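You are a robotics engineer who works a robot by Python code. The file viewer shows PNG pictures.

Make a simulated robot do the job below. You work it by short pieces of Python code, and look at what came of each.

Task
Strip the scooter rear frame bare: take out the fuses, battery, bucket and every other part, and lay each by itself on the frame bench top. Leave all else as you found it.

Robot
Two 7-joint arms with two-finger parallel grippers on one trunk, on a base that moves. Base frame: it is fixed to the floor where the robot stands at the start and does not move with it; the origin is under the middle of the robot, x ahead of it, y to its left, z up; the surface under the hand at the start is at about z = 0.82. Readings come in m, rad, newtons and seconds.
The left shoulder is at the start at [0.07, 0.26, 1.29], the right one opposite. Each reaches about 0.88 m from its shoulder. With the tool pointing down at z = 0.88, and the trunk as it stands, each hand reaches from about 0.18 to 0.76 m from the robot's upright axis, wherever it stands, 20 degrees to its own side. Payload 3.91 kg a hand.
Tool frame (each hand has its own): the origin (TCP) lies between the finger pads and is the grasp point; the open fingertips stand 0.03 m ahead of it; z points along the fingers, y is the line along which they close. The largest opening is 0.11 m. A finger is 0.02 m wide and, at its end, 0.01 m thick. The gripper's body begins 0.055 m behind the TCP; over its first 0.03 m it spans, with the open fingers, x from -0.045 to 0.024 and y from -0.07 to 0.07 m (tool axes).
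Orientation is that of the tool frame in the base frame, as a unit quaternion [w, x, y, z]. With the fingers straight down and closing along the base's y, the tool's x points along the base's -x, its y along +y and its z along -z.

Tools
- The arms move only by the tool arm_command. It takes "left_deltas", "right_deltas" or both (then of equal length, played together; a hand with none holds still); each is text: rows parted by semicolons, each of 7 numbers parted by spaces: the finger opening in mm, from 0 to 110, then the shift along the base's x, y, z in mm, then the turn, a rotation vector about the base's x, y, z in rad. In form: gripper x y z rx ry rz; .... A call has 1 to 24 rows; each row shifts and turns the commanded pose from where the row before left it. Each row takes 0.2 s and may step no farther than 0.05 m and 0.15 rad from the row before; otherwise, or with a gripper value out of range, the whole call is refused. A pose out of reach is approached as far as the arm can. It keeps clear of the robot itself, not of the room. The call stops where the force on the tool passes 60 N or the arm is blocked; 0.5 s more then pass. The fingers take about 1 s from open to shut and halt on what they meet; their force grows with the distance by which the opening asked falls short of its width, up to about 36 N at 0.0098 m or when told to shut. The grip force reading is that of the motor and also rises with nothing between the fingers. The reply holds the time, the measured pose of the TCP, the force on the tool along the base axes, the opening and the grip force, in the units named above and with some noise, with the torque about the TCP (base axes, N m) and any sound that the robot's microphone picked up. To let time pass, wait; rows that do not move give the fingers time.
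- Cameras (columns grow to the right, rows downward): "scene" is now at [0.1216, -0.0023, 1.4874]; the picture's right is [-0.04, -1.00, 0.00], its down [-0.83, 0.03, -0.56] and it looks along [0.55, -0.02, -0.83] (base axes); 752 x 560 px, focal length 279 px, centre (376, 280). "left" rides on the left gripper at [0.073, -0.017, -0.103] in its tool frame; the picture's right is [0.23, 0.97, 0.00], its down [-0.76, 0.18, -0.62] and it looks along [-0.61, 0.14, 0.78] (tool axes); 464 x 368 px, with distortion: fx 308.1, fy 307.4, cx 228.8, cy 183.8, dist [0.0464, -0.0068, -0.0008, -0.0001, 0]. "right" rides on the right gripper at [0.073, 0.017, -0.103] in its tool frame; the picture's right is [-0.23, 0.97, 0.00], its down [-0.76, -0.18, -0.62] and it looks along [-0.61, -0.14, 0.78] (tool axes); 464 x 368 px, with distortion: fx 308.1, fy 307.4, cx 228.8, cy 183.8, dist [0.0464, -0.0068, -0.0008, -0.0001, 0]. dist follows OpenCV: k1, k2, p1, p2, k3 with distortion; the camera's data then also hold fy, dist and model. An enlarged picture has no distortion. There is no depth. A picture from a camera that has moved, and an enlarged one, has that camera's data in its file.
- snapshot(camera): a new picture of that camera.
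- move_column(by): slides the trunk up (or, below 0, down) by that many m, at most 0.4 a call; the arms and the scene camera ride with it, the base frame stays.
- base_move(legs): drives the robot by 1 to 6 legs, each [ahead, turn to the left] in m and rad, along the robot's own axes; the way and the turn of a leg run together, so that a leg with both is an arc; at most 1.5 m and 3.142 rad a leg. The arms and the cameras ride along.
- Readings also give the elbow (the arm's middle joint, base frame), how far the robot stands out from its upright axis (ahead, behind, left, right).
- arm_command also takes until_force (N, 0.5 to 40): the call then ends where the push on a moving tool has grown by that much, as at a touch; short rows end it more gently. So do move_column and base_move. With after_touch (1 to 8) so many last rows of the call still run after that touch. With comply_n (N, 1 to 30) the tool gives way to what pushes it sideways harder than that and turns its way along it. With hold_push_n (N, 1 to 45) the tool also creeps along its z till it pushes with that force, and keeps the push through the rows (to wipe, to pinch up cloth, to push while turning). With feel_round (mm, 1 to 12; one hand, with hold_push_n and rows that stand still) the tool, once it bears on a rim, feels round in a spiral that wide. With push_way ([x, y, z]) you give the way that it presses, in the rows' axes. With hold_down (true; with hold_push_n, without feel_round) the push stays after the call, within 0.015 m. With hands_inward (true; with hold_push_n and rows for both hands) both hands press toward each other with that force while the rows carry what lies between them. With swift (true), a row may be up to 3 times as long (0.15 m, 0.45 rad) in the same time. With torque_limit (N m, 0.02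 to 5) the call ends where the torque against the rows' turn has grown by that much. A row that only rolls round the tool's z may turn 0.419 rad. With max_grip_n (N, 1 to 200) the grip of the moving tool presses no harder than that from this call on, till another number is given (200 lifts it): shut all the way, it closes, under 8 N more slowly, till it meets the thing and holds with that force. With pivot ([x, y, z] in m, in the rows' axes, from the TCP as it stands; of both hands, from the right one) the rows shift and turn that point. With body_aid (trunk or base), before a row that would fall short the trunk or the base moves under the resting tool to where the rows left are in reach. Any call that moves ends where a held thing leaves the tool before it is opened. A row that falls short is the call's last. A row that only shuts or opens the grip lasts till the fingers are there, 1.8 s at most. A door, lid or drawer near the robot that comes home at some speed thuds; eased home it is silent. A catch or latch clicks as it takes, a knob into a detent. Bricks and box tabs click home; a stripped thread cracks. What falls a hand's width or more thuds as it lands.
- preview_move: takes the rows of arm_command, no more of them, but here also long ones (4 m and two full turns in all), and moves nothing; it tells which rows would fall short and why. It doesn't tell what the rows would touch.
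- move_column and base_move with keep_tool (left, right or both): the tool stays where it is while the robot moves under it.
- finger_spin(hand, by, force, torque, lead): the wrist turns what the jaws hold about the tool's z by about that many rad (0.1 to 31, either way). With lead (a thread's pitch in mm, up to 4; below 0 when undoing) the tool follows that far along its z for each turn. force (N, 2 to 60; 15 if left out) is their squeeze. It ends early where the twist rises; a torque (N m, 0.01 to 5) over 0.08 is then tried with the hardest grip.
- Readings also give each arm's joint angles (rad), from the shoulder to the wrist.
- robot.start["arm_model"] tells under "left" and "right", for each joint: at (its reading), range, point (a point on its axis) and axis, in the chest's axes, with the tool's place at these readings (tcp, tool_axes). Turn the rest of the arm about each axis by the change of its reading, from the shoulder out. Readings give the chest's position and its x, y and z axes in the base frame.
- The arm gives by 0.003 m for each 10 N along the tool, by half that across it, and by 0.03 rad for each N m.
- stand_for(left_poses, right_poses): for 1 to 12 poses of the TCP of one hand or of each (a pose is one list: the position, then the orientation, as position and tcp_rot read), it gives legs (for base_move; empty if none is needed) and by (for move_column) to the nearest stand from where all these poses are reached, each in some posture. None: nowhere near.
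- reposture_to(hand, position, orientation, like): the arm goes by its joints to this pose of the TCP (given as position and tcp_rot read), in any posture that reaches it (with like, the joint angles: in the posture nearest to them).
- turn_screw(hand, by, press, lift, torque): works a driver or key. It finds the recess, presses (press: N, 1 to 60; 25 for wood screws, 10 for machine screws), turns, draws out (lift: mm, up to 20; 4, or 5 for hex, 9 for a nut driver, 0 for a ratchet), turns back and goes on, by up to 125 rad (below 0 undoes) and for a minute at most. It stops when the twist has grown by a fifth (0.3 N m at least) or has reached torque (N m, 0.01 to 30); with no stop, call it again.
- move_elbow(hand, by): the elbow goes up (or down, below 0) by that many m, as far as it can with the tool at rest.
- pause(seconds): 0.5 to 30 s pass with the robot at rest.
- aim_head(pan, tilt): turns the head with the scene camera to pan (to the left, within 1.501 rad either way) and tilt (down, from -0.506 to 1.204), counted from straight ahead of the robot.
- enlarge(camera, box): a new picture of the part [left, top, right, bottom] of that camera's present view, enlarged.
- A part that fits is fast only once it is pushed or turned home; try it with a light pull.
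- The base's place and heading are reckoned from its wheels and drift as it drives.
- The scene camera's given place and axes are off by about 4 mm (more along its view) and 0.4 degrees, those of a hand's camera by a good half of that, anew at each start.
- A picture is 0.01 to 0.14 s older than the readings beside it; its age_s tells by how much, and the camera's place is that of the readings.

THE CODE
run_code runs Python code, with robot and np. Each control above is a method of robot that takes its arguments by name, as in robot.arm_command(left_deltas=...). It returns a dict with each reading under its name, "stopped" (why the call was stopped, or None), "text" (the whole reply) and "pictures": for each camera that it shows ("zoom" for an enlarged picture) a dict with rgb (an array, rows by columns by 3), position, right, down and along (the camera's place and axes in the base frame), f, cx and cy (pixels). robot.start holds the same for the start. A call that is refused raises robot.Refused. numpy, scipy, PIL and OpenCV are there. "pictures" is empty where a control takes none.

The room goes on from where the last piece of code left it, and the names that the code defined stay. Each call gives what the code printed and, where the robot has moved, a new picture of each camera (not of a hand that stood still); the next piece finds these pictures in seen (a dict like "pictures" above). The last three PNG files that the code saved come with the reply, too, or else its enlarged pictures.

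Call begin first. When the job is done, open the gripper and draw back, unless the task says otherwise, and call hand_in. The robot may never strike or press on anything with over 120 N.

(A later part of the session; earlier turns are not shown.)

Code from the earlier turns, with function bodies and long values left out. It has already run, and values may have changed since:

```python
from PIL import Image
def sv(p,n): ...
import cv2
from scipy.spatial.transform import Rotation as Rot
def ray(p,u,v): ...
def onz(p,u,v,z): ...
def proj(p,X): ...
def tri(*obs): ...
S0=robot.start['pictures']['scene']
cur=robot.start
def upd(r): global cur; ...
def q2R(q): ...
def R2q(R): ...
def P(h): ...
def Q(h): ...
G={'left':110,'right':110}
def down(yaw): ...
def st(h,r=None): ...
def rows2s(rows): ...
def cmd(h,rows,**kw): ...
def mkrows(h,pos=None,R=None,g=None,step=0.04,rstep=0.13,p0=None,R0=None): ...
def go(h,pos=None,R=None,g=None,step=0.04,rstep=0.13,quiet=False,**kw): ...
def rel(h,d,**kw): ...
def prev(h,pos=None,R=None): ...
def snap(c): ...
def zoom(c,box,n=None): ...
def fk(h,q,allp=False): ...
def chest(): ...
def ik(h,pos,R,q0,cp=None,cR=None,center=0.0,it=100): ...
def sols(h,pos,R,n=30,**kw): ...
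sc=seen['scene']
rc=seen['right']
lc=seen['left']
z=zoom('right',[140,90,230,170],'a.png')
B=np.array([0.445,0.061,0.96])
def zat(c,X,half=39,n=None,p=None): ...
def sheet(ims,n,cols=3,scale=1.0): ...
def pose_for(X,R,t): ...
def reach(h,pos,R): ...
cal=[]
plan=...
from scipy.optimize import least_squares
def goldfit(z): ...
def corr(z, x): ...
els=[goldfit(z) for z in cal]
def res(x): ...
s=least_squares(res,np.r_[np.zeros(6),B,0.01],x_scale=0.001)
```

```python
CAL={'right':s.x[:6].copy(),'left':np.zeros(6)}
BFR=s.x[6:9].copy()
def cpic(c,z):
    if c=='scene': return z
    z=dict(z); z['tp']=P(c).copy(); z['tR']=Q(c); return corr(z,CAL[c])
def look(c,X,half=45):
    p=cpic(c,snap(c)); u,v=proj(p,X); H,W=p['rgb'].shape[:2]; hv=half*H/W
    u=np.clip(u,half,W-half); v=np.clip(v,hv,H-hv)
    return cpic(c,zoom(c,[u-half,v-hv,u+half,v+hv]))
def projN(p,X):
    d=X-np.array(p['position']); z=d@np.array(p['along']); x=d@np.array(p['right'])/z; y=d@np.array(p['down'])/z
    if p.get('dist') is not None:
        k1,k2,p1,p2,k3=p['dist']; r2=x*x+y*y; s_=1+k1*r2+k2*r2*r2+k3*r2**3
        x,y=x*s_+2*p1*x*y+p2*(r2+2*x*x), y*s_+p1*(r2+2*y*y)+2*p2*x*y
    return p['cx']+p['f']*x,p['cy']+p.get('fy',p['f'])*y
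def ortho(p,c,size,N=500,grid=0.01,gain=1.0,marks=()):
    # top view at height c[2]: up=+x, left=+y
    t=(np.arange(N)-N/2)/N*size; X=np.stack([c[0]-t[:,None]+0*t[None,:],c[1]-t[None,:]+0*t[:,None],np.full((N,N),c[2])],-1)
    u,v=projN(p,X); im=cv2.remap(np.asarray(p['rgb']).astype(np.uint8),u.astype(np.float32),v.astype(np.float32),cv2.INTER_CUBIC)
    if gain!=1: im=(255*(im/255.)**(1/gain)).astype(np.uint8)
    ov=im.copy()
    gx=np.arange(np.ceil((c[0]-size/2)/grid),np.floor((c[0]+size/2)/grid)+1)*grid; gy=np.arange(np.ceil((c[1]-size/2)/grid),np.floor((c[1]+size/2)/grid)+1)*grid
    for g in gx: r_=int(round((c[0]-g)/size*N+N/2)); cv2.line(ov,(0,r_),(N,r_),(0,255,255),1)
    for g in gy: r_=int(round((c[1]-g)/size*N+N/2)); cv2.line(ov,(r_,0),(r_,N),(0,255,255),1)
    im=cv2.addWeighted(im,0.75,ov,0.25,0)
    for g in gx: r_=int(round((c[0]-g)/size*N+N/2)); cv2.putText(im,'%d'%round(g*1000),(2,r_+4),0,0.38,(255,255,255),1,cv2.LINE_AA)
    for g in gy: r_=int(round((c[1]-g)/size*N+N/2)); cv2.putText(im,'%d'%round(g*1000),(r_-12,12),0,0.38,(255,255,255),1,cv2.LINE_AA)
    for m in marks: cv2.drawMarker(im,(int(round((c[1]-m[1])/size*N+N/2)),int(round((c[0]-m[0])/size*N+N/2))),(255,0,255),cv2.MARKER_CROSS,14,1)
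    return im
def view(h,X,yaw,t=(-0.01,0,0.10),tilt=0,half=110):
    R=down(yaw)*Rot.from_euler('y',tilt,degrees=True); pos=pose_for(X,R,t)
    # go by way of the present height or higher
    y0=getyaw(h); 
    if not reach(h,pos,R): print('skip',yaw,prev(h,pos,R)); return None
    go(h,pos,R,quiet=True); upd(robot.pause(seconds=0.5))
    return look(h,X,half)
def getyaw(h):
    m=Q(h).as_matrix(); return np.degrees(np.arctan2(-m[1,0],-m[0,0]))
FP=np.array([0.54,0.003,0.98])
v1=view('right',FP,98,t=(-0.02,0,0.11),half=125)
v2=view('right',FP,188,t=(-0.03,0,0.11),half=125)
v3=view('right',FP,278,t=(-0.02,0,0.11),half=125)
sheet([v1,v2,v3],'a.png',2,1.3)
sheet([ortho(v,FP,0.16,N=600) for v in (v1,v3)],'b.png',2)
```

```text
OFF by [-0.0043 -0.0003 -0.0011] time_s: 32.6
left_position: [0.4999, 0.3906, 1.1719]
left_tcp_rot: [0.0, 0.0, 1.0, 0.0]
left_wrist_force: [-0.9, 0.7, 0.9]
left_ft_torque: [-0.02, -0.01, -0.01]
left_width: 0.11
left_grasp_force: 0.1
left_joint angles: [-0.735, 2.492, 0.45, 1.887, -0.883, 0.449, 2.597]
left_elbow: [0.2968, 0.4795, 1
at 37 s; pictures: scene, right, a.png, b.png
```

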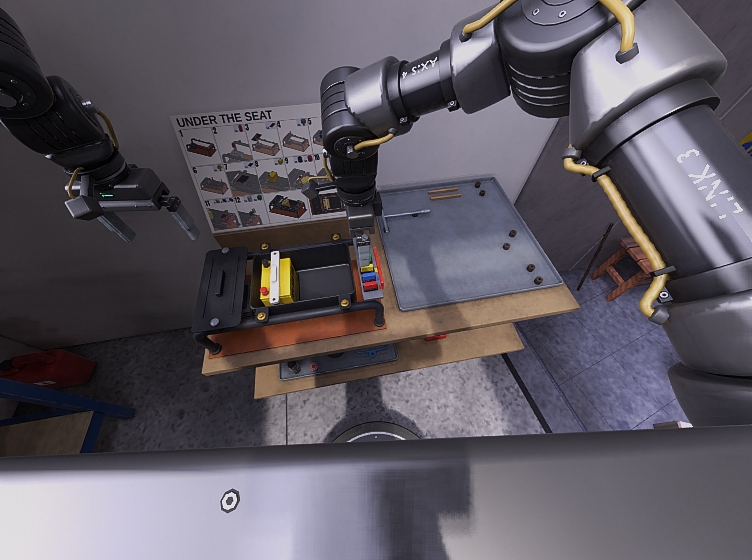

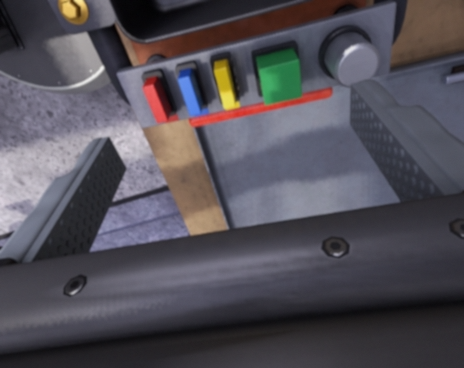

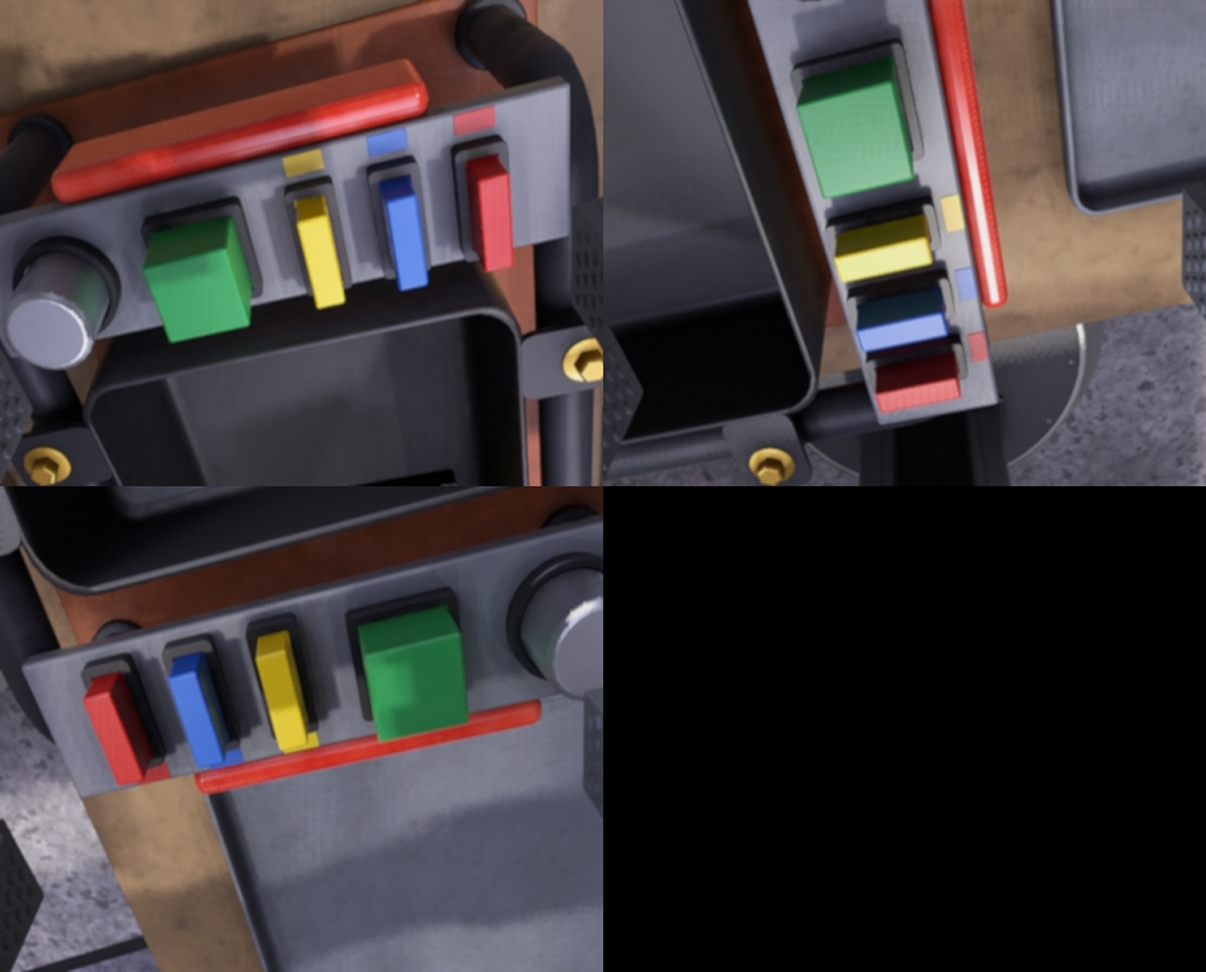

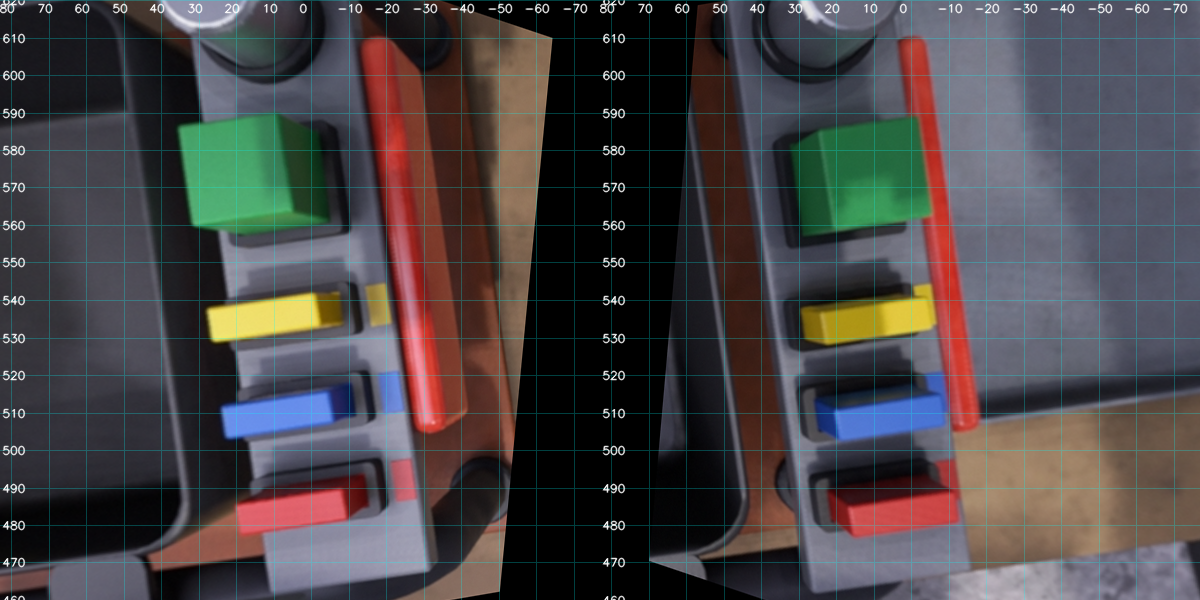

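```python
def o2w(c,size,N,u,v): return np.array([c[0]-(v-N/2)/N*size,c[1]-((u%N)-N/2)/N*size,c[2]])
def trio(c,size,N,*obs):
    return tri(*[(p,*proj(p,o2w(c,size,N,u,v))) for p,u,v in obs])
PT={}
for n,a,b in [('red',(292,511),(301,513.5)),('blue',(278,414.5),(289,416)),('yellow',(264,317.5),(278.5,320)),('green',(234,169.5),(276,173)),
  ('panel_c',(272,592),(214,593)),('panel_d',(431,571),(371,568)),('sock_g',(348,232),(306,234))]:
    PT[n],e=trio(FP,0.16,600,(v1,*a),(v3,*b)); print(n,PT[n],e)
CAN=np.array([0.622,0.022,0.99])
w1=view('right',CAN,278,t=(-0.01,0,0.10),half=80)
w2=view('right',CAN,98,t=(-0.01,0,0.10),half=80)
sheet([ortho(v,CAN,0.08,N=500) for v in (w1,w2)],'b.png',2)
```

```text
red [0.4842 0.004  0.9828] [np.float64(0.3), np.float64(0.3)]
blue [0.5098 0.0074 0.9834] [np.float64(0.2), np.float64(0.2)]
yellow [0.5351 0.0105 0.9845] [np.float64(0.3), np.float64(0.3)]
green [0.5724 0.0143 0.9925] [np.float64(0.3), np.float64(0.3)]
panel_c [0.4546 0.0197 0.9601] [np.float64(0.3), np.float64(0.3)]
panel_d [ 0.461  -0.0265  0.9593] [np.float64(0.3), np.float64(0.3)]
sock_g [ 0.5589 -0.0047  0.9659] [np.float64(0.4), np.float64(0.4)]
  OFF by [ 0.0025 -0.0025 -0.0021] time_s: 38.0
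left_position: [0.4996, 0.3902, 1.1722]
left_tcp_rot: [0.0, 0.0, 1.0, 0.0]
left_wrist_force: [0.1, 1.0, 0.9]
left_ft_torque: [-0.05, 0.03, 0.0]
left_width: 0.11
left_grasp_force: 0.1
left_joint angles: [-0.74, 2.491, 0.45, 1.888, -0.881, 0.445, 2.597]
left_elbow: [0.2995, 0.4788, 1.5515
skip 98 right hand would fall short: row 5, 6, 7, 8, 9, 10, 11 (row 5: joint 3, 7 at its end (1 is at the shoulder); short by 0.002 m and 0.122 rad; another posture of the arm reaches the last pose; with body_aid the robot looks for a place from which the rows are in reach)
Traceback (most recent call last):
  File "code13", line 12, in <module>
    sheet([ortho(v,CAN,0.08,N=500) for v in (w1,w2)],'b.png',2)
           ~~~~~^^^^^^^^^^^^^^^^^^
  File "code12", line 20, in ortho
    u,v=projN(p,X); im=cv2.remap(np.asarray(p['rgb']).astype(np.uint8),u.astype(np.float32),v.astype(np.float32),cv2.INTER_CUBIC)
        ~~~~~^^^^^
  File "code12", line 12, in projN
    d=X-np.array(p['position']); z=d@np.array(p['along']); x=d@np.array(p['right'])/z; y=d@np.array(p['down'])/z
                 ~^^^^^^^^^^^^
TypeError: 'NoneType' object is not subscriptable
at 38 s; pictures: scene, right, 085_zoom.png
```

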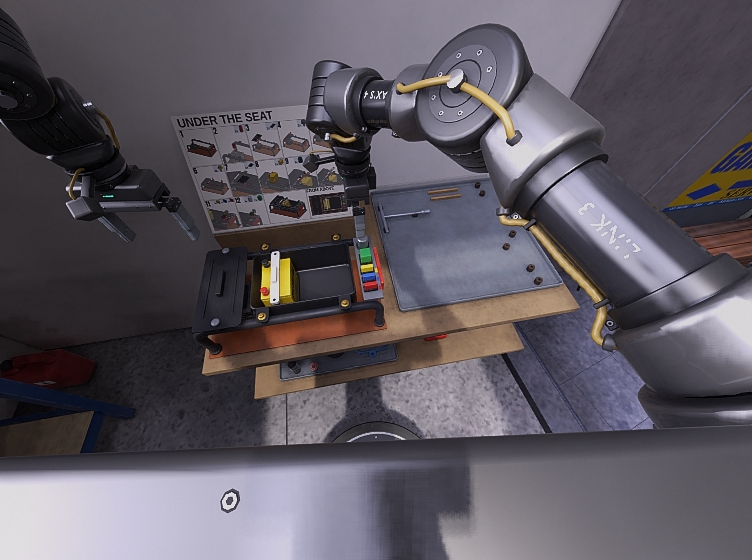

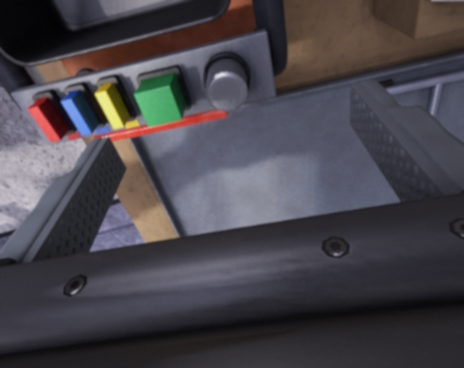

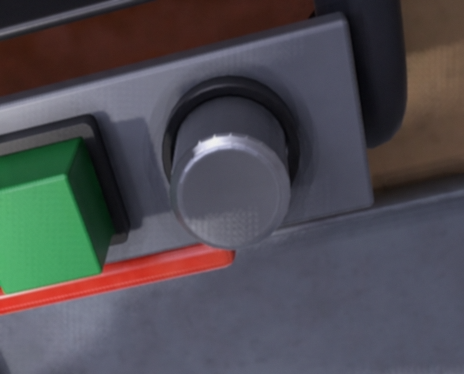

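```python
def mkrows(h,pos=None,R=None,g=None,step=0.04,rstep=0.13,p0=None,R0=None):
    p0=P(h) if p0 is None else p0; R0=Q(h) if R0 is None else R0
    d=(np.array(pos,float)-p0) if pos is not None else np.zeros(3)
    rv=(R*R0.inv()).as_rotvec() if R is not None else np.zeros(3)
    a=np.linalg.norm(rv)
    if a>1.6 and abs(rv[2])>0.8*a:
        q7=cur[h+'_joint angles'][6]; sg=SG7[h]
        alt=rv/a*(a-2*np.pi)
        if abs(q7+sg*alt[2])<abs(q7+sg*rv[2]): rv=alt
    n=int(max(1,np.ceil(np.linalg.norm(d)/step),np.ceil(np.linalg.norm(rv)/rstep)))
    g=G[h] if g is None else g
    return [[g,*(d*1000/n),*(rv/n)] for i in range(n)]
SG7={'right':-1,'left':1}
def go(h,pos=None,R=None,g=None,step=0.04,rstep=0.13,quiet=False,settle=True,**kw):
    rows=mkrows(h,pos,R,g,step,rstep)
    if settle and not kw: rows+= [[rows[-1][0],0,0,0,0,0,0]]*2
    for i in range(0,len(rows),24):
        r=cmd(h,rows[i:i+24],**kw)
        if r['stopped']: break
    if not quiet or r['stopped']: st(h)
    if pos is not None and not r['stopped'] and np.linalg.norm(P(h)-np.array(pos))>0.004: print('  OFF by',P(h)-np.array(pos), notes(r))
    return r
def notes(r):
    return [l for l in r['text'].split('\n') if not any(l.startswith(k) for k in ('time_s','left_','right_','trunk travel','robot x','stands out','chest','head pan')) and 'joints allow' not in l and l]
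w2=view('right',CAN,98,t=(-0.01,0,0.10),half=80); st('right')
sheet([ortho(v,CAN,0.08,N=500) for v in (w1,w2)],'b.png',2)
```

```text
OFF by [-0.0015  0.0017  0.0039] []
right p [0.6218 0.0139 1.094 ] yaw 98.2 z [-0.004  0.001 -1.   ] F [-0.3, 0.3, -0.5] T [0.02, 0.02, 0.0] w 0.11 gf 0.1 stop None t 44.8
at 45 s; pictures: scene, right, b.png
```

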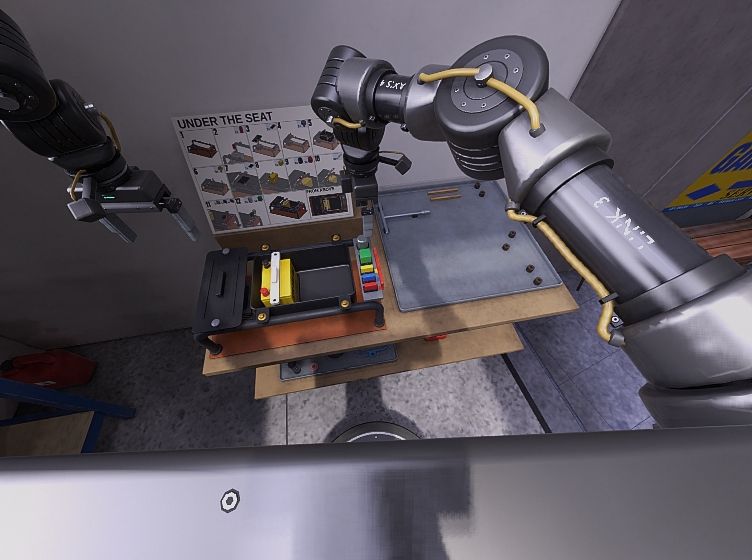

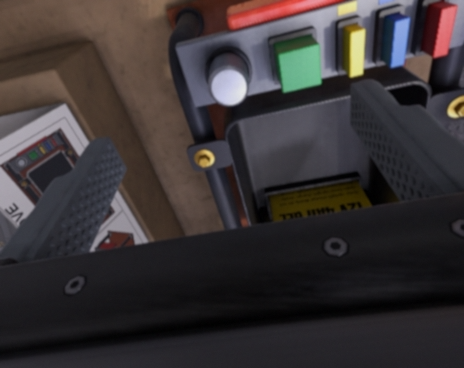

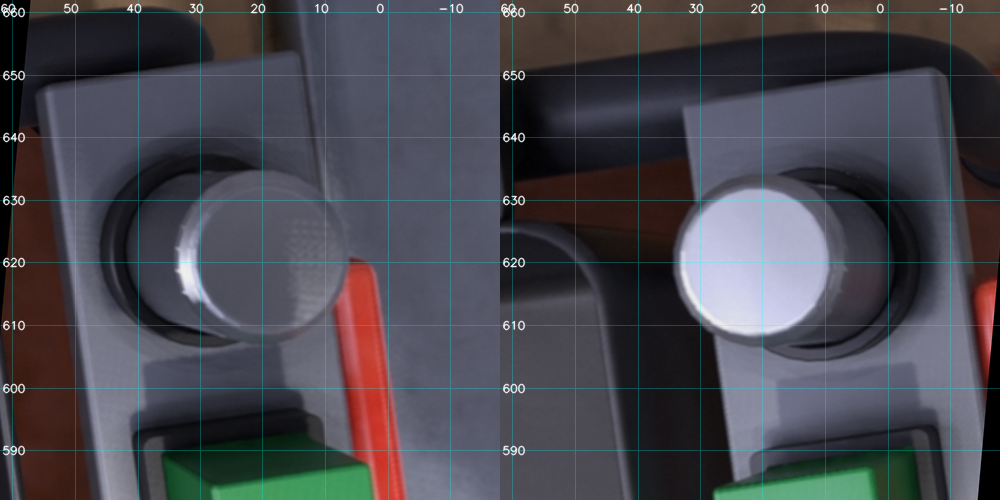

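```python
PT['can'],e=trio(CAN,0.08,500,(w1,268,257),(w2,255,261)); print(PT['can'],e)
YB=8.2
def fine(h,pos,R=None,tol=0.0006,n=3):
    for i in range(n):
        e=np.array(pos)-P(h); a=0 if R is None else (R*Q(h).inv()).magnitude()
        if np.linalg.norm(e)<tol and a<0.006: break
        go(h,pos,R,quiet=True)
def grip(h,g,n=1,**kw):
    r=cmd(h,[[g,0,0,0,0,0,0]]*n,**kw); return r
R=down(180+YB); p=PT['red'].copy()
go('right',[p[0],p[1],1.06],R,g=50); fine('right',[p[0],p[1],1.06],R); st('right')
go('right',[p[0],p[1],1.025],R); fine('right',[p[0],p[1],1.025],R); st('right')
z=look('right',p,100); sv(z,'a.png')
zoom('scene',[325,225,415,310],'b.png')
```

```text
[0.6206 0.0202 0.9925] [np.float64(0.4), np.float64(0.4)]
right p [0.4824 0.0031 1.058 ] yaw -171.9 z [ 0.008 -0.001 -1.   ] F [0.1, 0.2, 0.0] T [0.0, -0.04, -0.01] w 0.05 gf 0.0 stop None t 48.0
right p [0.484  0.0048 1.0608] yaw -171.9 z [-0.002 -0.002 -1.   ] F [-1.2, 0.1, -0.4] T [0.0, 0.03, -0.01] w 0.05 gf 0.0 stop None t 50.3
right p [0.4851 0.0035 1.0256] yaw -171.7 z [-0.002 -0.002 -1.   ] F [0.2, 0.7, 0.2] T [0.06, 0.0, -0.02] w 0.05 gf 0.1 stop None t 51.4
right p [0.4825 0.0055 1.0252] yaw -171.9 z [ 0.    -0.004 -1.   ] F [0.2, 0.0, 0.0] T [0.03, 0.01, 0.01] w 0.05 gf 0.1 stop None t 53.5
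at 54 s; pictures: scene, right, a.png, b.png
```

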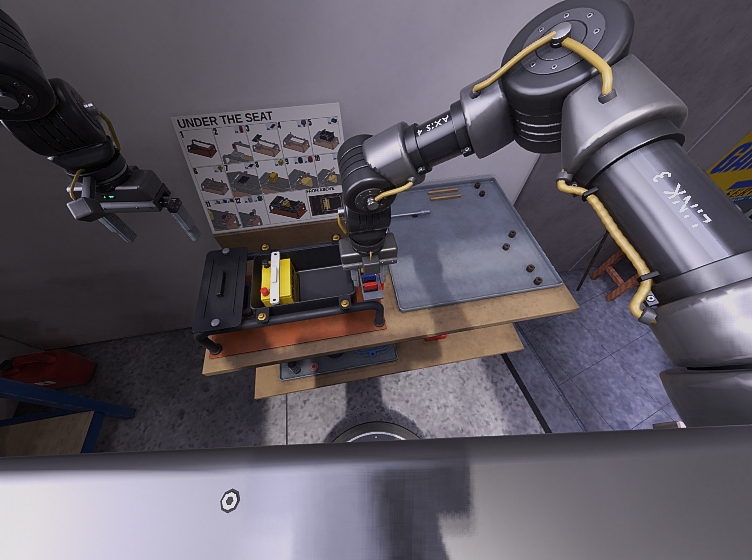

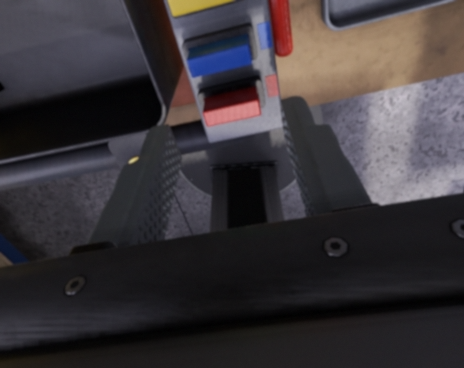

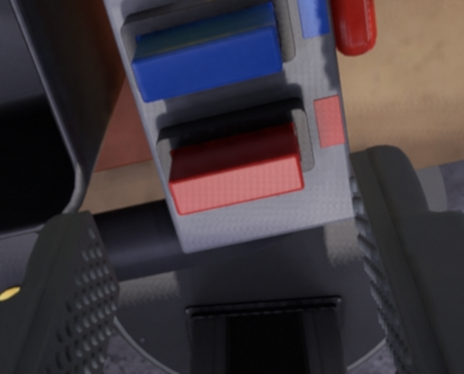

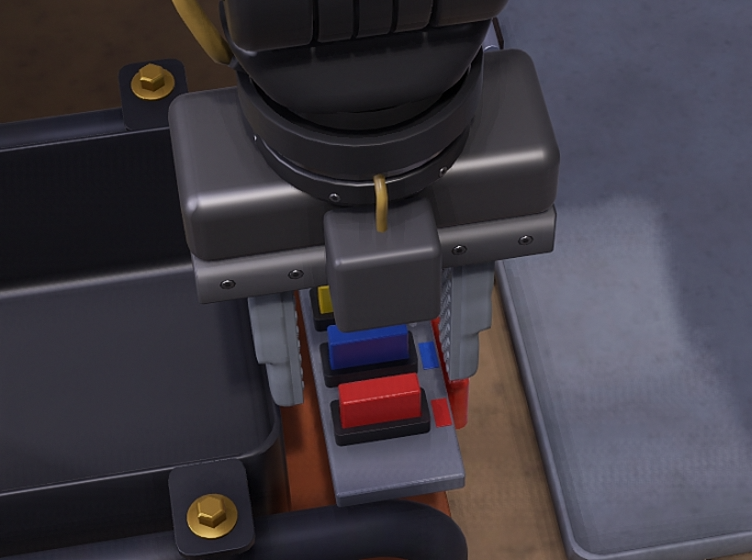

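```python
for i in range(4):
    upd(robot.pause(seconds=0.5)); print(P('right'),cur['chest position'],cur['chest axes'][2],cur['robot x, y, heading'])
for d in [(1,0,0),(1,0,0),(0,-1,0),(0,-1,0),(0,0,0),(0,0,0)]:
    cmd('right',[[50,*d,0,0,0]]); print(d,P('right'),cur['chest position'],cur['chest axes'][2],cur['time_s'])
    upd(robot.pause(seconds=0.5)); print('   ',P('right'))
```

```text
[0.4825 0.0055 1.0251] [-0.0001, 0.0003, 1.3435] [0.0002, 0.0002, 1.0] [0.0037, 0.0019, -0.001]
[0.4826 0.0054 1.0251] [-0.0, 0.0003, 1.3435] [0.0002, 0.0002, 1.0] [0.0037, 0.0019, -0.001]
[0.4826 0.0054 1.0251] [-0.0, 0.0003, 1.3435] [0.0002, 0.0002, 1.0] [0.0037, 0.0019, -0.001]
[0.4826 0.0054 1.0251] [-0.0, 0.0003, 1.3435] [0.0002, 0.0002, 1.0] [0.0037, 0.0019, -0.001]
(1, 0, 0) [0.4839 0.0047 1.0254] [-0.0001, 0.0003, 1.3435] [0.0002, 0.0002, 1.0] 56.0
    [0.4837 0.0047 1.0252]
(1, 0, 0) [0.4847 0.0061 1.0239] [-0.0, 0.0003, 1.3435] [0.0002, 0.0002, 1.0] 57.1
    [0.4847 0.0062 1.0239]
(0, -1, 0) [0.4865 0.0052 1.0245] [-0.0, 0.0003, 1.3435] [0.0002, 0.0002, 1.0] 58.3
    [0.4865 0.0052 1.0245]
(0, -1, 0) [0.4851 0.0032 1.0253] [-0.0001, 0.0003, 1.3435] [0.0002, 0.0002, 1.0] 59.3
    [0.4851 0.0032 1.0253]
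(0, 0, 0) [0.4851 0.0031 1.0253] [-0.0001, 0.0002, 1.3435] [0.0002, 0.0002, 1.0] 60.1
    [0.4851 0.0032 1.0253]
(0, 0, 0) [0.485  0.0032 1.0253] [-0.0, 0.0003, 1.3435] [0.0002, 0.0002, 1.0] 60.9
    [0.4851 0.0032 1.0253]
at 61 s; pictures: scene
```

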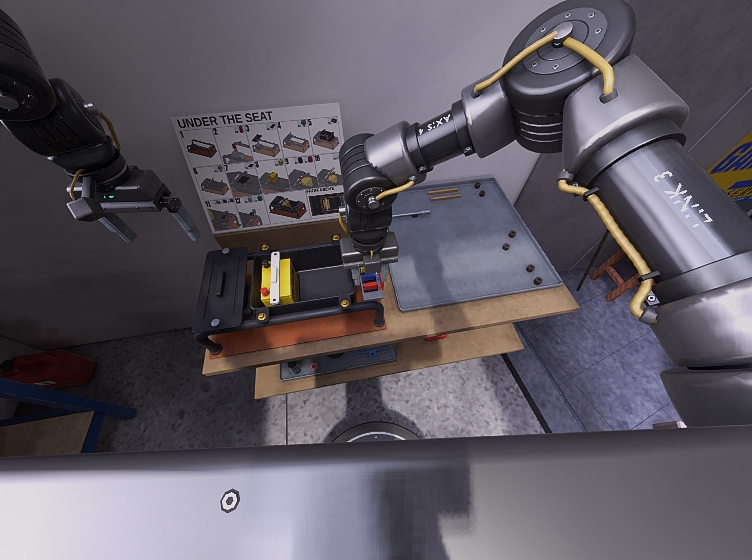

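```python
C={h:[P(h).copy(),Q(h)] for h in('left','right')}
def sync(h): C[h]=[P(h).copy(),Q(h)]
def cmd(h,rows,**kw):
    r=upd(robot.arm_command(**{h+'_deltas':rows2s(rows)},**kw)); G[h]=rows[-1][0]
    p,R=C[h]
    for w in rows: p=p+np.array(w[1:4])/1000; R=Rot.from_rotvec(w[4:7])*R
    special=any(k in kw for k in('pivot','comply_n','hold_push_n','body_aid'))
    if r['stopped'] or special or np.linalg.norm(p-P(h))>0.008: sync(h)
    else:
        if np.linalg.norm(r[h+'_wrist_force'])<2.5 and np.allclose(rows[-1][1:],0) and len(rows)>1:
            p=p+0.25*(P(h)-p); R=Rot.from_rotvec(0.25*(Q(h)*R.inv()).as_rotvec())*R
        C[h]=[p,R]
    return r
def go(h,pos=None,R=None,g=None,step=0.04,rstep=0.13,quiet=False,settle=True,**kw):
    rows=mkrows(h,pos,R,g,step,rstep,p0=C[h][0],R0=C[h][1])
    if settle and 'until_force' not in kw: rows+= [[rows[-1][0],0,0,0,0,0,0]]*2
    for i in range(0,len(rows),24):
        r=cmd(h,rows[i:i+24],**kw)
        if r['stopped'] or any('out of reach' in l for l in notes(r)): break
    if not quiet or r['stopped']: st(h)
    if pos is not None and not r['stopped'] and np.linalg.norm(P(h)-np.array(pos))>0.004: print('  OFF by',P(h)-np.array(pos))
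    if notes(r): print('  ',notes(r))
    return r
def rel(h,d,**kw): return go(h,C[h][0]+np.array(d,float),**kw)
def fine(h,pos,R=None,tol=0.0012,n=3):
    for i in range(n):
        if np.linalg.norm(np.array(pos)-P(h))<tol: break
        C[h][0]=C[h][0]+0.4*(P(h)-C[h][0])
        go(h,pos,R,quiet=True)
def grip(h,g,**kw):
    r=cmd(h,[[g,0,0,0,0,0,0]],**kw); r=cmd(h,[[g,0,0,0,0,0,0]]*2); st(h)
    if notes(r): print('  ',notes(r))
    return r
go('right',[p[0],p[1],1.0],R,step=0.01,until_force=6)
grip('right',0)
for i in range(4): rel('right',[0,0,0.003])
sv(look('right',p,100),'a.png')
```

```text
right p [0.4865 0.003  0.9987] yaw -172.3 z [-0.004  0.006 -1.   ] F [0.0, -0.4, -0.1] T [0.01, 0.02, 0.0] w 0.05 gf 0.1 stop None t 62.8
right p [0.4869 0.0033 0.9986] yaw -172.3 z [-0.004  0.006 -1.   ] F [0.4, -0.2, 0.7] T [0.0, 0.0, 0.01] w 0.0278 gf 35.9 stop None t 64.1
right p [0.4865 0.0047 1.0018] yaw -172.3 z [-0.004  0.006 -1.   ] F [-1.2, -0.1, 0.5] T [0.01, 0.03, 0.07] w 0.0278 gf 36.1 stop None t 64.8
right p [0.4864 0.0035 1.005 ] yaw -172.3 z [-0.004  0.006 -1.   ] F [0.0, -0.7, -0.3] T [0.01, 0.01, 0.04] w 0.0278 gf 36.0 stop None t 65.5
right p [0.4863 0.0048 1.0075] yaw -172.3 z [-0.004  0.006 -1.   ] F [-1.2, 0.1, -0.3] T [0.0, 0.0, 0.0] w 0.0278 gf 35.8 stop None t 66.2
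right p [0.485  0.0036 1.0096] yaw -172.3 z [-0.004  0.006 -1.   ] F [0.2, -0.2, -0.2] T [-0.01, 0.02, 0.01] w 0.0278 gf 36.2 stop None t 66.9
at 67 s; pictures: scene, right, a.png
```

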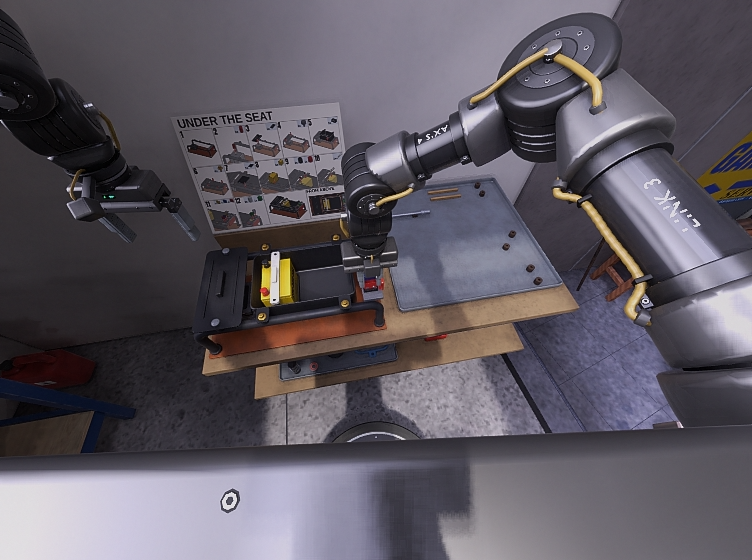

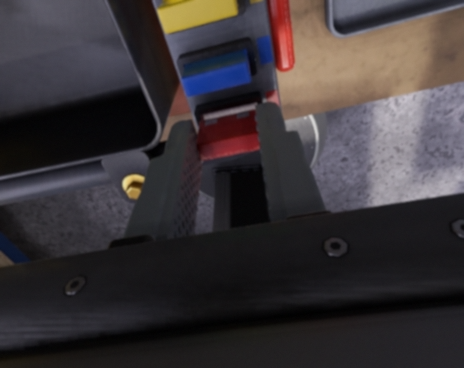

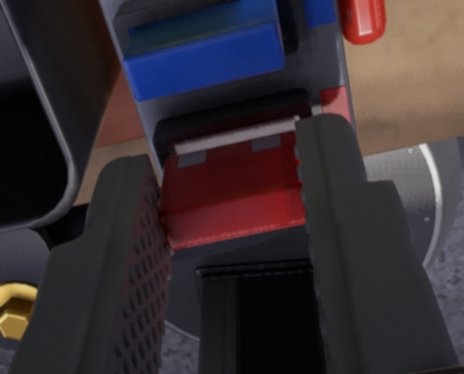

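```python
rel('right',[0,0,0.05])
go('right',[0.60,-0.25,1.04])
zoom('scene',[380,150,580,320],'b.png')
z=look('right',P('right')+[0,0,-0.03],70); sv(z,'a.png')
rc=cpic('right',snap('right'))
```

```text
right p [0.4839 0.006  1.0615] yaw -172.3 z [-0.004  0.006 -1.   ] F [0.1, -0.2, 0.2] T [0.0, 0.05, 0.01] w 0.0278 gf 36.2 stop None t 68.0
right p [ 0.6012 -0.2502  1.0393] yaw -172.1 z [-0.002  0.002 -1.   ] F [-0.3, -0.5, -0.8] T [-0.01, -0.02, 0.0] w 0.0278 gf 35.6 stop None t 70.2
at 70 s; pictures: scene, right, b.png, a.png
```

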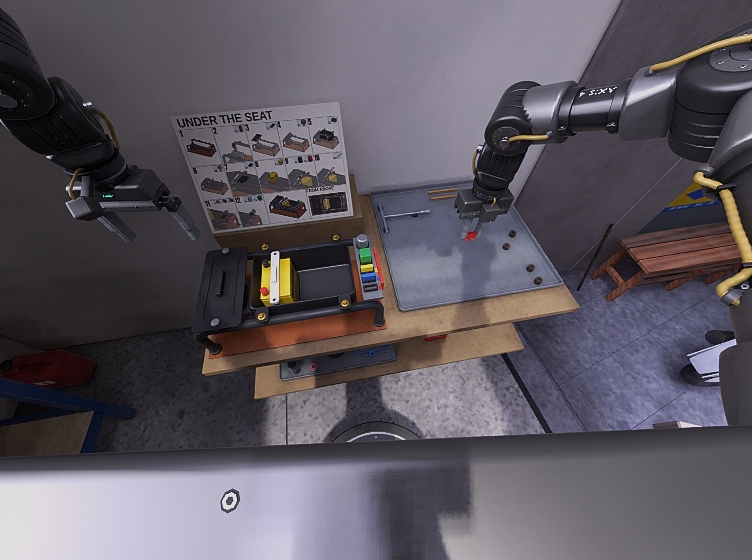

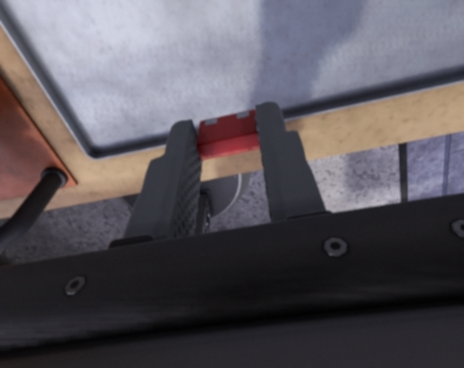

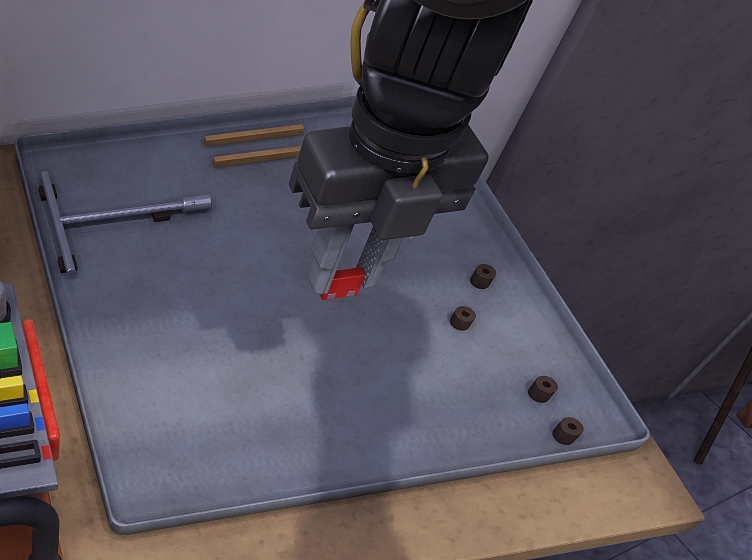

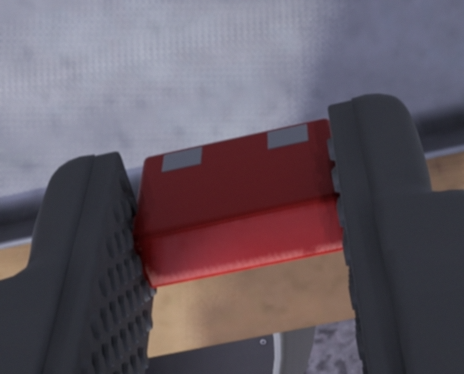

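```python
sz=zoom('scene',[380,150,580,320])
print(tri((sz,121,532),(rc,93,158)), tri((sz,112,522),(rc,84,150)))
sz0=zoom('scene',[340,150,610,340])
sheet([ortho(sz0,[0.78,-0.30,0.83],0.72,N=900,grid=0.05,gain=1.3)],'a.png',1)
sheet([ortho(rc,[0.55,-0.20,0.83],0.4,N=600,grid=0.05)],'b.png',1)
```

```text
(array([ 0.4837, -0.0862,  0.8374]), [np.float64(4.6), np.float64(4.6)]) (array([ 0.4944, -0.0795,  0.8361]), [np.float64(4.7), np.float64(4.7)])
at 70 s; pictures: a.png, b.png
```

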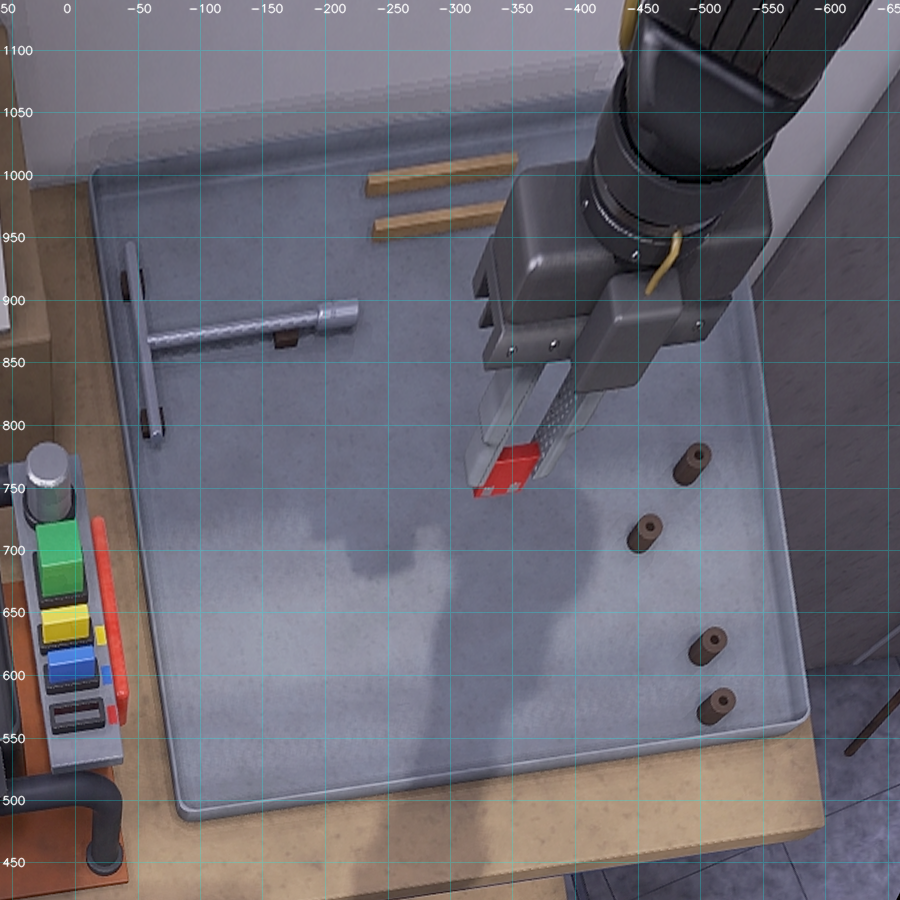

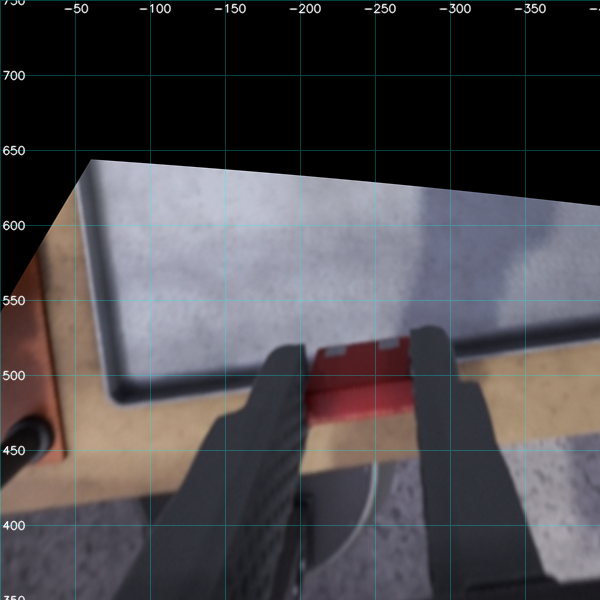

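```python
TO=np.array([0.489,-0.078]); TY=YB
def T(a,b,z=0.0):
    c,s_=np.cos(np.radians(TY)),np.sin(np.radians(TY))
    return np.array([TO[0]+a*c+b*s_,TO[1]+a*s_-b*c,z])
def touch(h,dz,f=3,step=0.004):
    n=int(np.ceil(abs(dz)/step)); r=cmd(h,[[G[h],0,0,-abs(dz)*1000/n,0,0,0]]*n,until_force=f); st(h); return r
R=down(180+YB)
print(prev('right',T(0.03,0.365,0.86),R))
go('right',T(0.03,0.365,0.95),R)
go('right',T(0.03,0.365,0.885),R)
r=touch('right',0.04)
print(notes(r))
zoom('scene',[450,220,570,310],'b.png')
```

```text
every row is in reach
right p [ 0.5679 -0.4381  0.9495] yaw -171.7 z [-0.004 -0.006 -1.   ] F [-0.3, 0.3, 0.1] T [0.02, 0.01, 0.05] w 0.0278 gf 35.8 stop None t 72.1
  OFF by [-0.0029 -0.0031 -0.0005]
right p [ 0.5707 -0.4351  0.8847] yaw -171.7 z [-0.002 -0.006 -1.   ] F [-0.9, -0.4, 1.0] T [-0.04, -0.04, 0.04] w 0.0278 gf 36.5 stop None t 73.2
right p [ 0.5725 -0.4345  0.8658] yaw -171.7 z [-0.004 -0.004 -1.   ] F [0.2, 0.2, 0.7] T [-0.02, 0.03, -0.01] w 0.0278 gf 35.8 stop stopped in row 7 (right hand): the force on the tool changed by as much as was asked; the commanded pose now lies on the row's line, as far along as the tool got t 75.0
["stopped in row 7 (right hand): the force on the tool changed by as much as was asked; the commanded pose now lies on the row's line, as far along as the tool got"]
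at 75 s; pictures: scene, right, b.png
```

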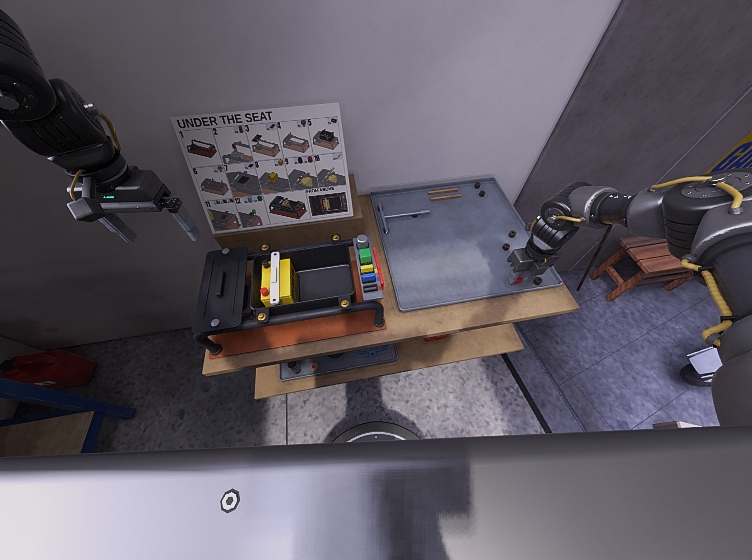

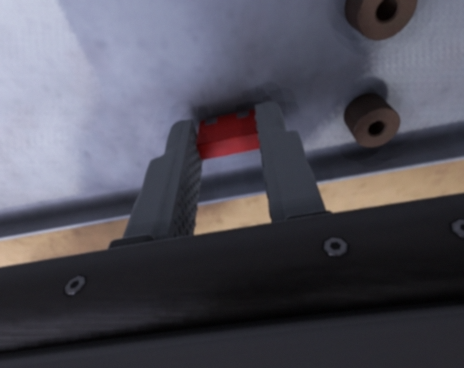

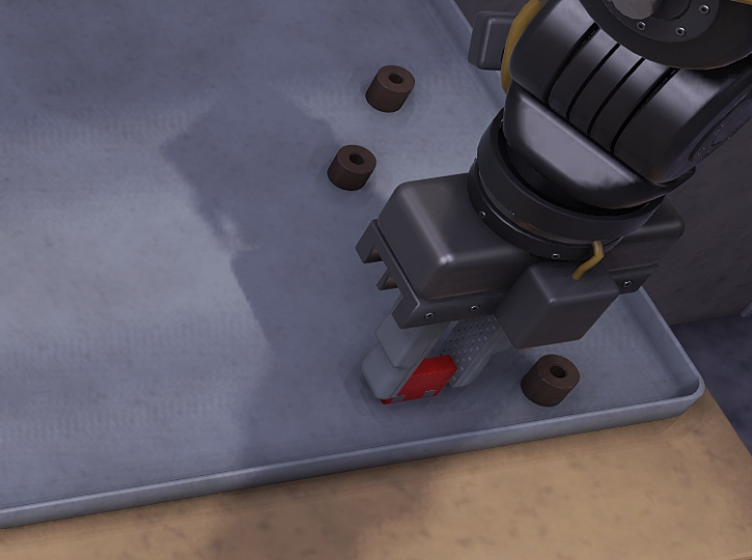

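```python
def brief(h):
    print(h,P(h),'F',cur[h+'_wrist_force'],'w',cur[h+'_width'],'gf',cur[h+'_grasp_force'],'STOP' if cur.get('stopped') else '')
def pull(h,dz=0.015,n=5,f=20):
    r=cmd(h,[[G[h],0,0,dz*1000/n,0,0,0]]*n,until_force=f); brief(h)
    if notes(r): print('  ',notes(r))
    return r
grip('right',40); rel('right',[0,0,0.03],step=0.01); a1=look('right',T(0.03,0.365,0.84),110)
ZS=1.07
def pick(h,p,R,g,ztcp,zs=ZS,w=None,maxg=200):
    c=C[h][0]
    if c[2]<zs-0.005: go(h,[c[0],c[1],zs],quiet=True)
    go(h,[p[0],p[1],zs],R,g=g,quiet=True)
    go(h,[p[0],p[1],ztcp+0.03],R,quiet=True); fine(h,[p[0],p[1],ztcp+0.03],R)
    r=go(h,[p[0],p[1],ztcp],R,step=0.005,until_force=5,quiet=True)
    if r['stopped']: raise RuntimeError('touched on the way down')
    grip(h,0,max_grip_n=maxg)
    if w is not None and abs(cur[h+'_width']-w)>0.004: raise RuntimeError('width')
def place(h,p,R,ztouch,g,zs=ZS,up=0.03,f=3):
    c=C[h][0]
    if c[2]<zs-0.005: go(h,[c[0],c[1],zs],quiet=True)
    go(h,[p[0],p[1],zs],R,quiet=True)
    go(h,[p[0],p[1],ztouch+0.012],R,quiet=True); brief(h)
    r=touch(h,0.024,f=f,step=0.003)
    if not r['stopped']: raise RuntimeError('no touch')
    grip(h,g); rel(h,[0,0,up],step=0.01,quiet=True)
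pick('right',PT['blue'],R,48,0.999,w=0.028)
r=pull('right'); assert not r['stopped']
place('right',T(0.066,0.365),R,0.866,40)
a2=look('right',T(0.05,0.365,0.84),110)
sheet([a1,a2],'a.png',2)
```

```text
right p [ 0.5724 -0.4347  0.8656] yaw -171.9 z [-0.002  0.004 -1.   ] F [0.0, -0.1, -0.3] T [0.02, 0.0, 0.0] w 0.0398 gf 0.1 stop None t 76.3
right p [ 0.5715 -0.4351  0.8949] yaw -171.9 z [-0.002  0.004 -1.   ] F [0.3, -0.3, 0.2] T [0.01, 0.02, 0.02] w 0.0398 gf 0.0 stop None t 77.6
  OFF by [-0.0042 -0.0016 -0.0007]
right p [0.5098 0.0089 0.999 ] yaw -172.0 z [ 0.    -0.002 -1.   ] F [-0.1, -0.3, 0.5] T [0.0, -0.01, 0.02] w 0.0279 gf 35.7 stop None t 87.5
right [0.5114 0.0078 1.0135] F [-1.3, -0.2, 0.1] w 0.0279 gf 36.2 
right [ 0.607  -0.4275  0.8773] F [0.5, -0.2, -0.2] w 0.0279 gf 35.8 
right p [ 0.6055 -0.4284  0.8662] yaw -171.4 z [ 0.006  0.    -1.   ] F [-0.1, 1.1, 0.3] T [0.0, 0.0, 0.02] w 0.0279 gf 36.1 stop stopped in row 6 (right hand): the force on the tool changed by as much as was asked; the commanded pose now lies on the row's line, as far along as the tool got t 96.3
right p [ 0.6057 -0.427   0.8651] yaw -171.4 z [ 0.006  0.    -1.   ] F [1.0, 0.7, 0.2] T [0.0, 0.0, 0.03] w 0.0399 gf 0.1 stop None t 97.6
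at 99 s; pictures: scene, right, a.png
```

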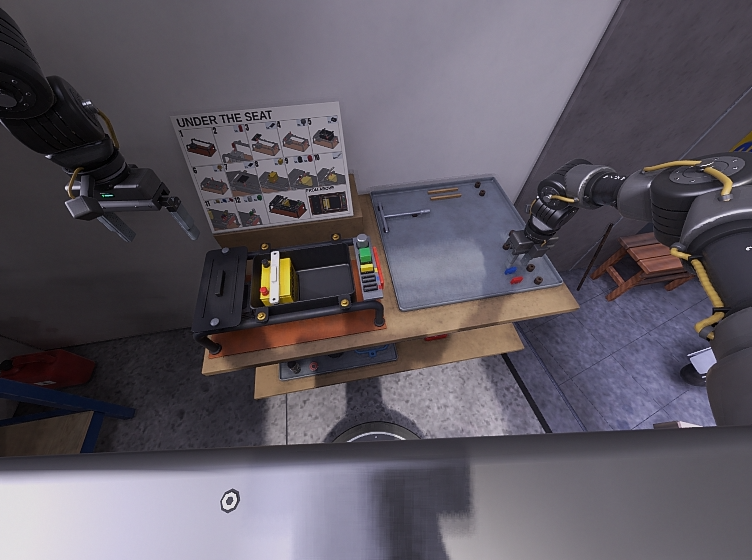

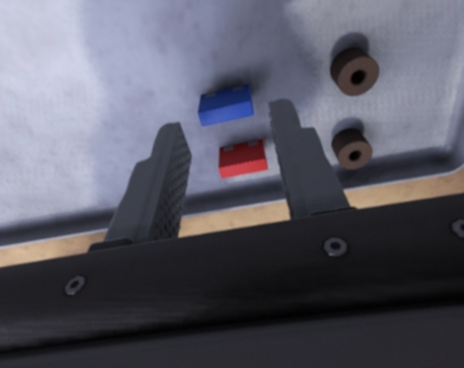

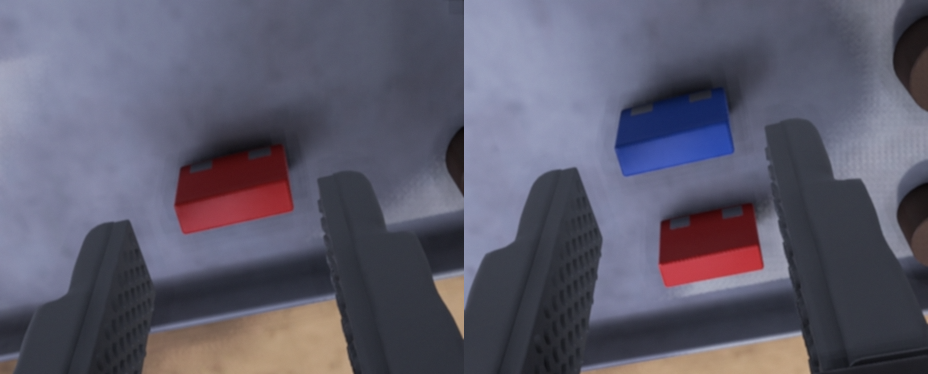

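```python
pick('right',PT['yellow'],R,48,0.999,w=0.028)
r=pull('right'); assert not r['stopped']
place('right',T(0.102,0.362),R,0.866,40)
a1=look('right',T(0.08,0.365,0.84),110)
pick('right',PT['green'],R,46,1.001,w=0.026)
r=pull('right',0.02); assert not r['stopped']
rel('right',[0,0,0.04])
a2=look('right',P('right')+[0,0,-0.03],90)
sheet([a1,a2],'a.png',2)
zoom('scene',[325,205,415,290],'b.png')
```

```text
OFF by [ 0.0047 -0.0005  0.0001]
right p [0.5339 0.0094 0.9971] yaw -172.1 z [-0.     0.002 -1.   ] F [0.7, 3.0, 0.6] T [0.08, 0.0, 0.0] w 0.0275 gf 36.3 stop None t 108.8
right [0.5352 0.0107 1.0131] F [-0.3, 0.0, -0.8] w 0.0275 gf 36.0 
  OFF by [-0.002   0.0003  0.0035]
right [ 0.6396 -0.4215  0.8815] F [0.4, 0.6, -0.8] w 0.0275 gf 35.9 
right p [ 0.6413 -0.4236  0.8632] yaw -171.3 z [-0.002  0.002 -1.   ] F [-0.7, 0.3, 1.1] T [-0.03, 0.01, 0.0] w 0.0275 gf 35.8 stop stopped in row 6 (right hand): the force on the tool changed by as much as was asked; the commanded pose now lies on the row's line, as far along as the tool got t 117.9
right p [ 0.6414 -0.4234  0.8629] yaw -171.3 z [-0.002  0.002 -1.   ] F [0.3, 0.3, 0.2] T [-0.02, 0.02, 0.01] w 0.0394 gf 0.1 stop None t 118.9
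right p [0.5733 0.0145 1.0002] yaw -171.9 z [-0.002  0.002 -1.   ] F [0.1, -3.0, 0.2] T [-0.05, -0.01, 0.02] w 0.0248 gf 36.9 stop None t 130.8
right [0.574  0.015  1.0214] F [0.3, 1.3, -0.2] w 0.0248 gf 36.4 
right p [0.5702 0.0158 1.0617] yaw -172.0 z [-0.002  0.002 -1.   ] F [-0.6, 0.1, -0.4] T [-0.01, -0.01, 0.01] w 0.0248 gf 36.2 stop None t 133.2
at 133 s; pictures: scene, right, a.png, b.png
```

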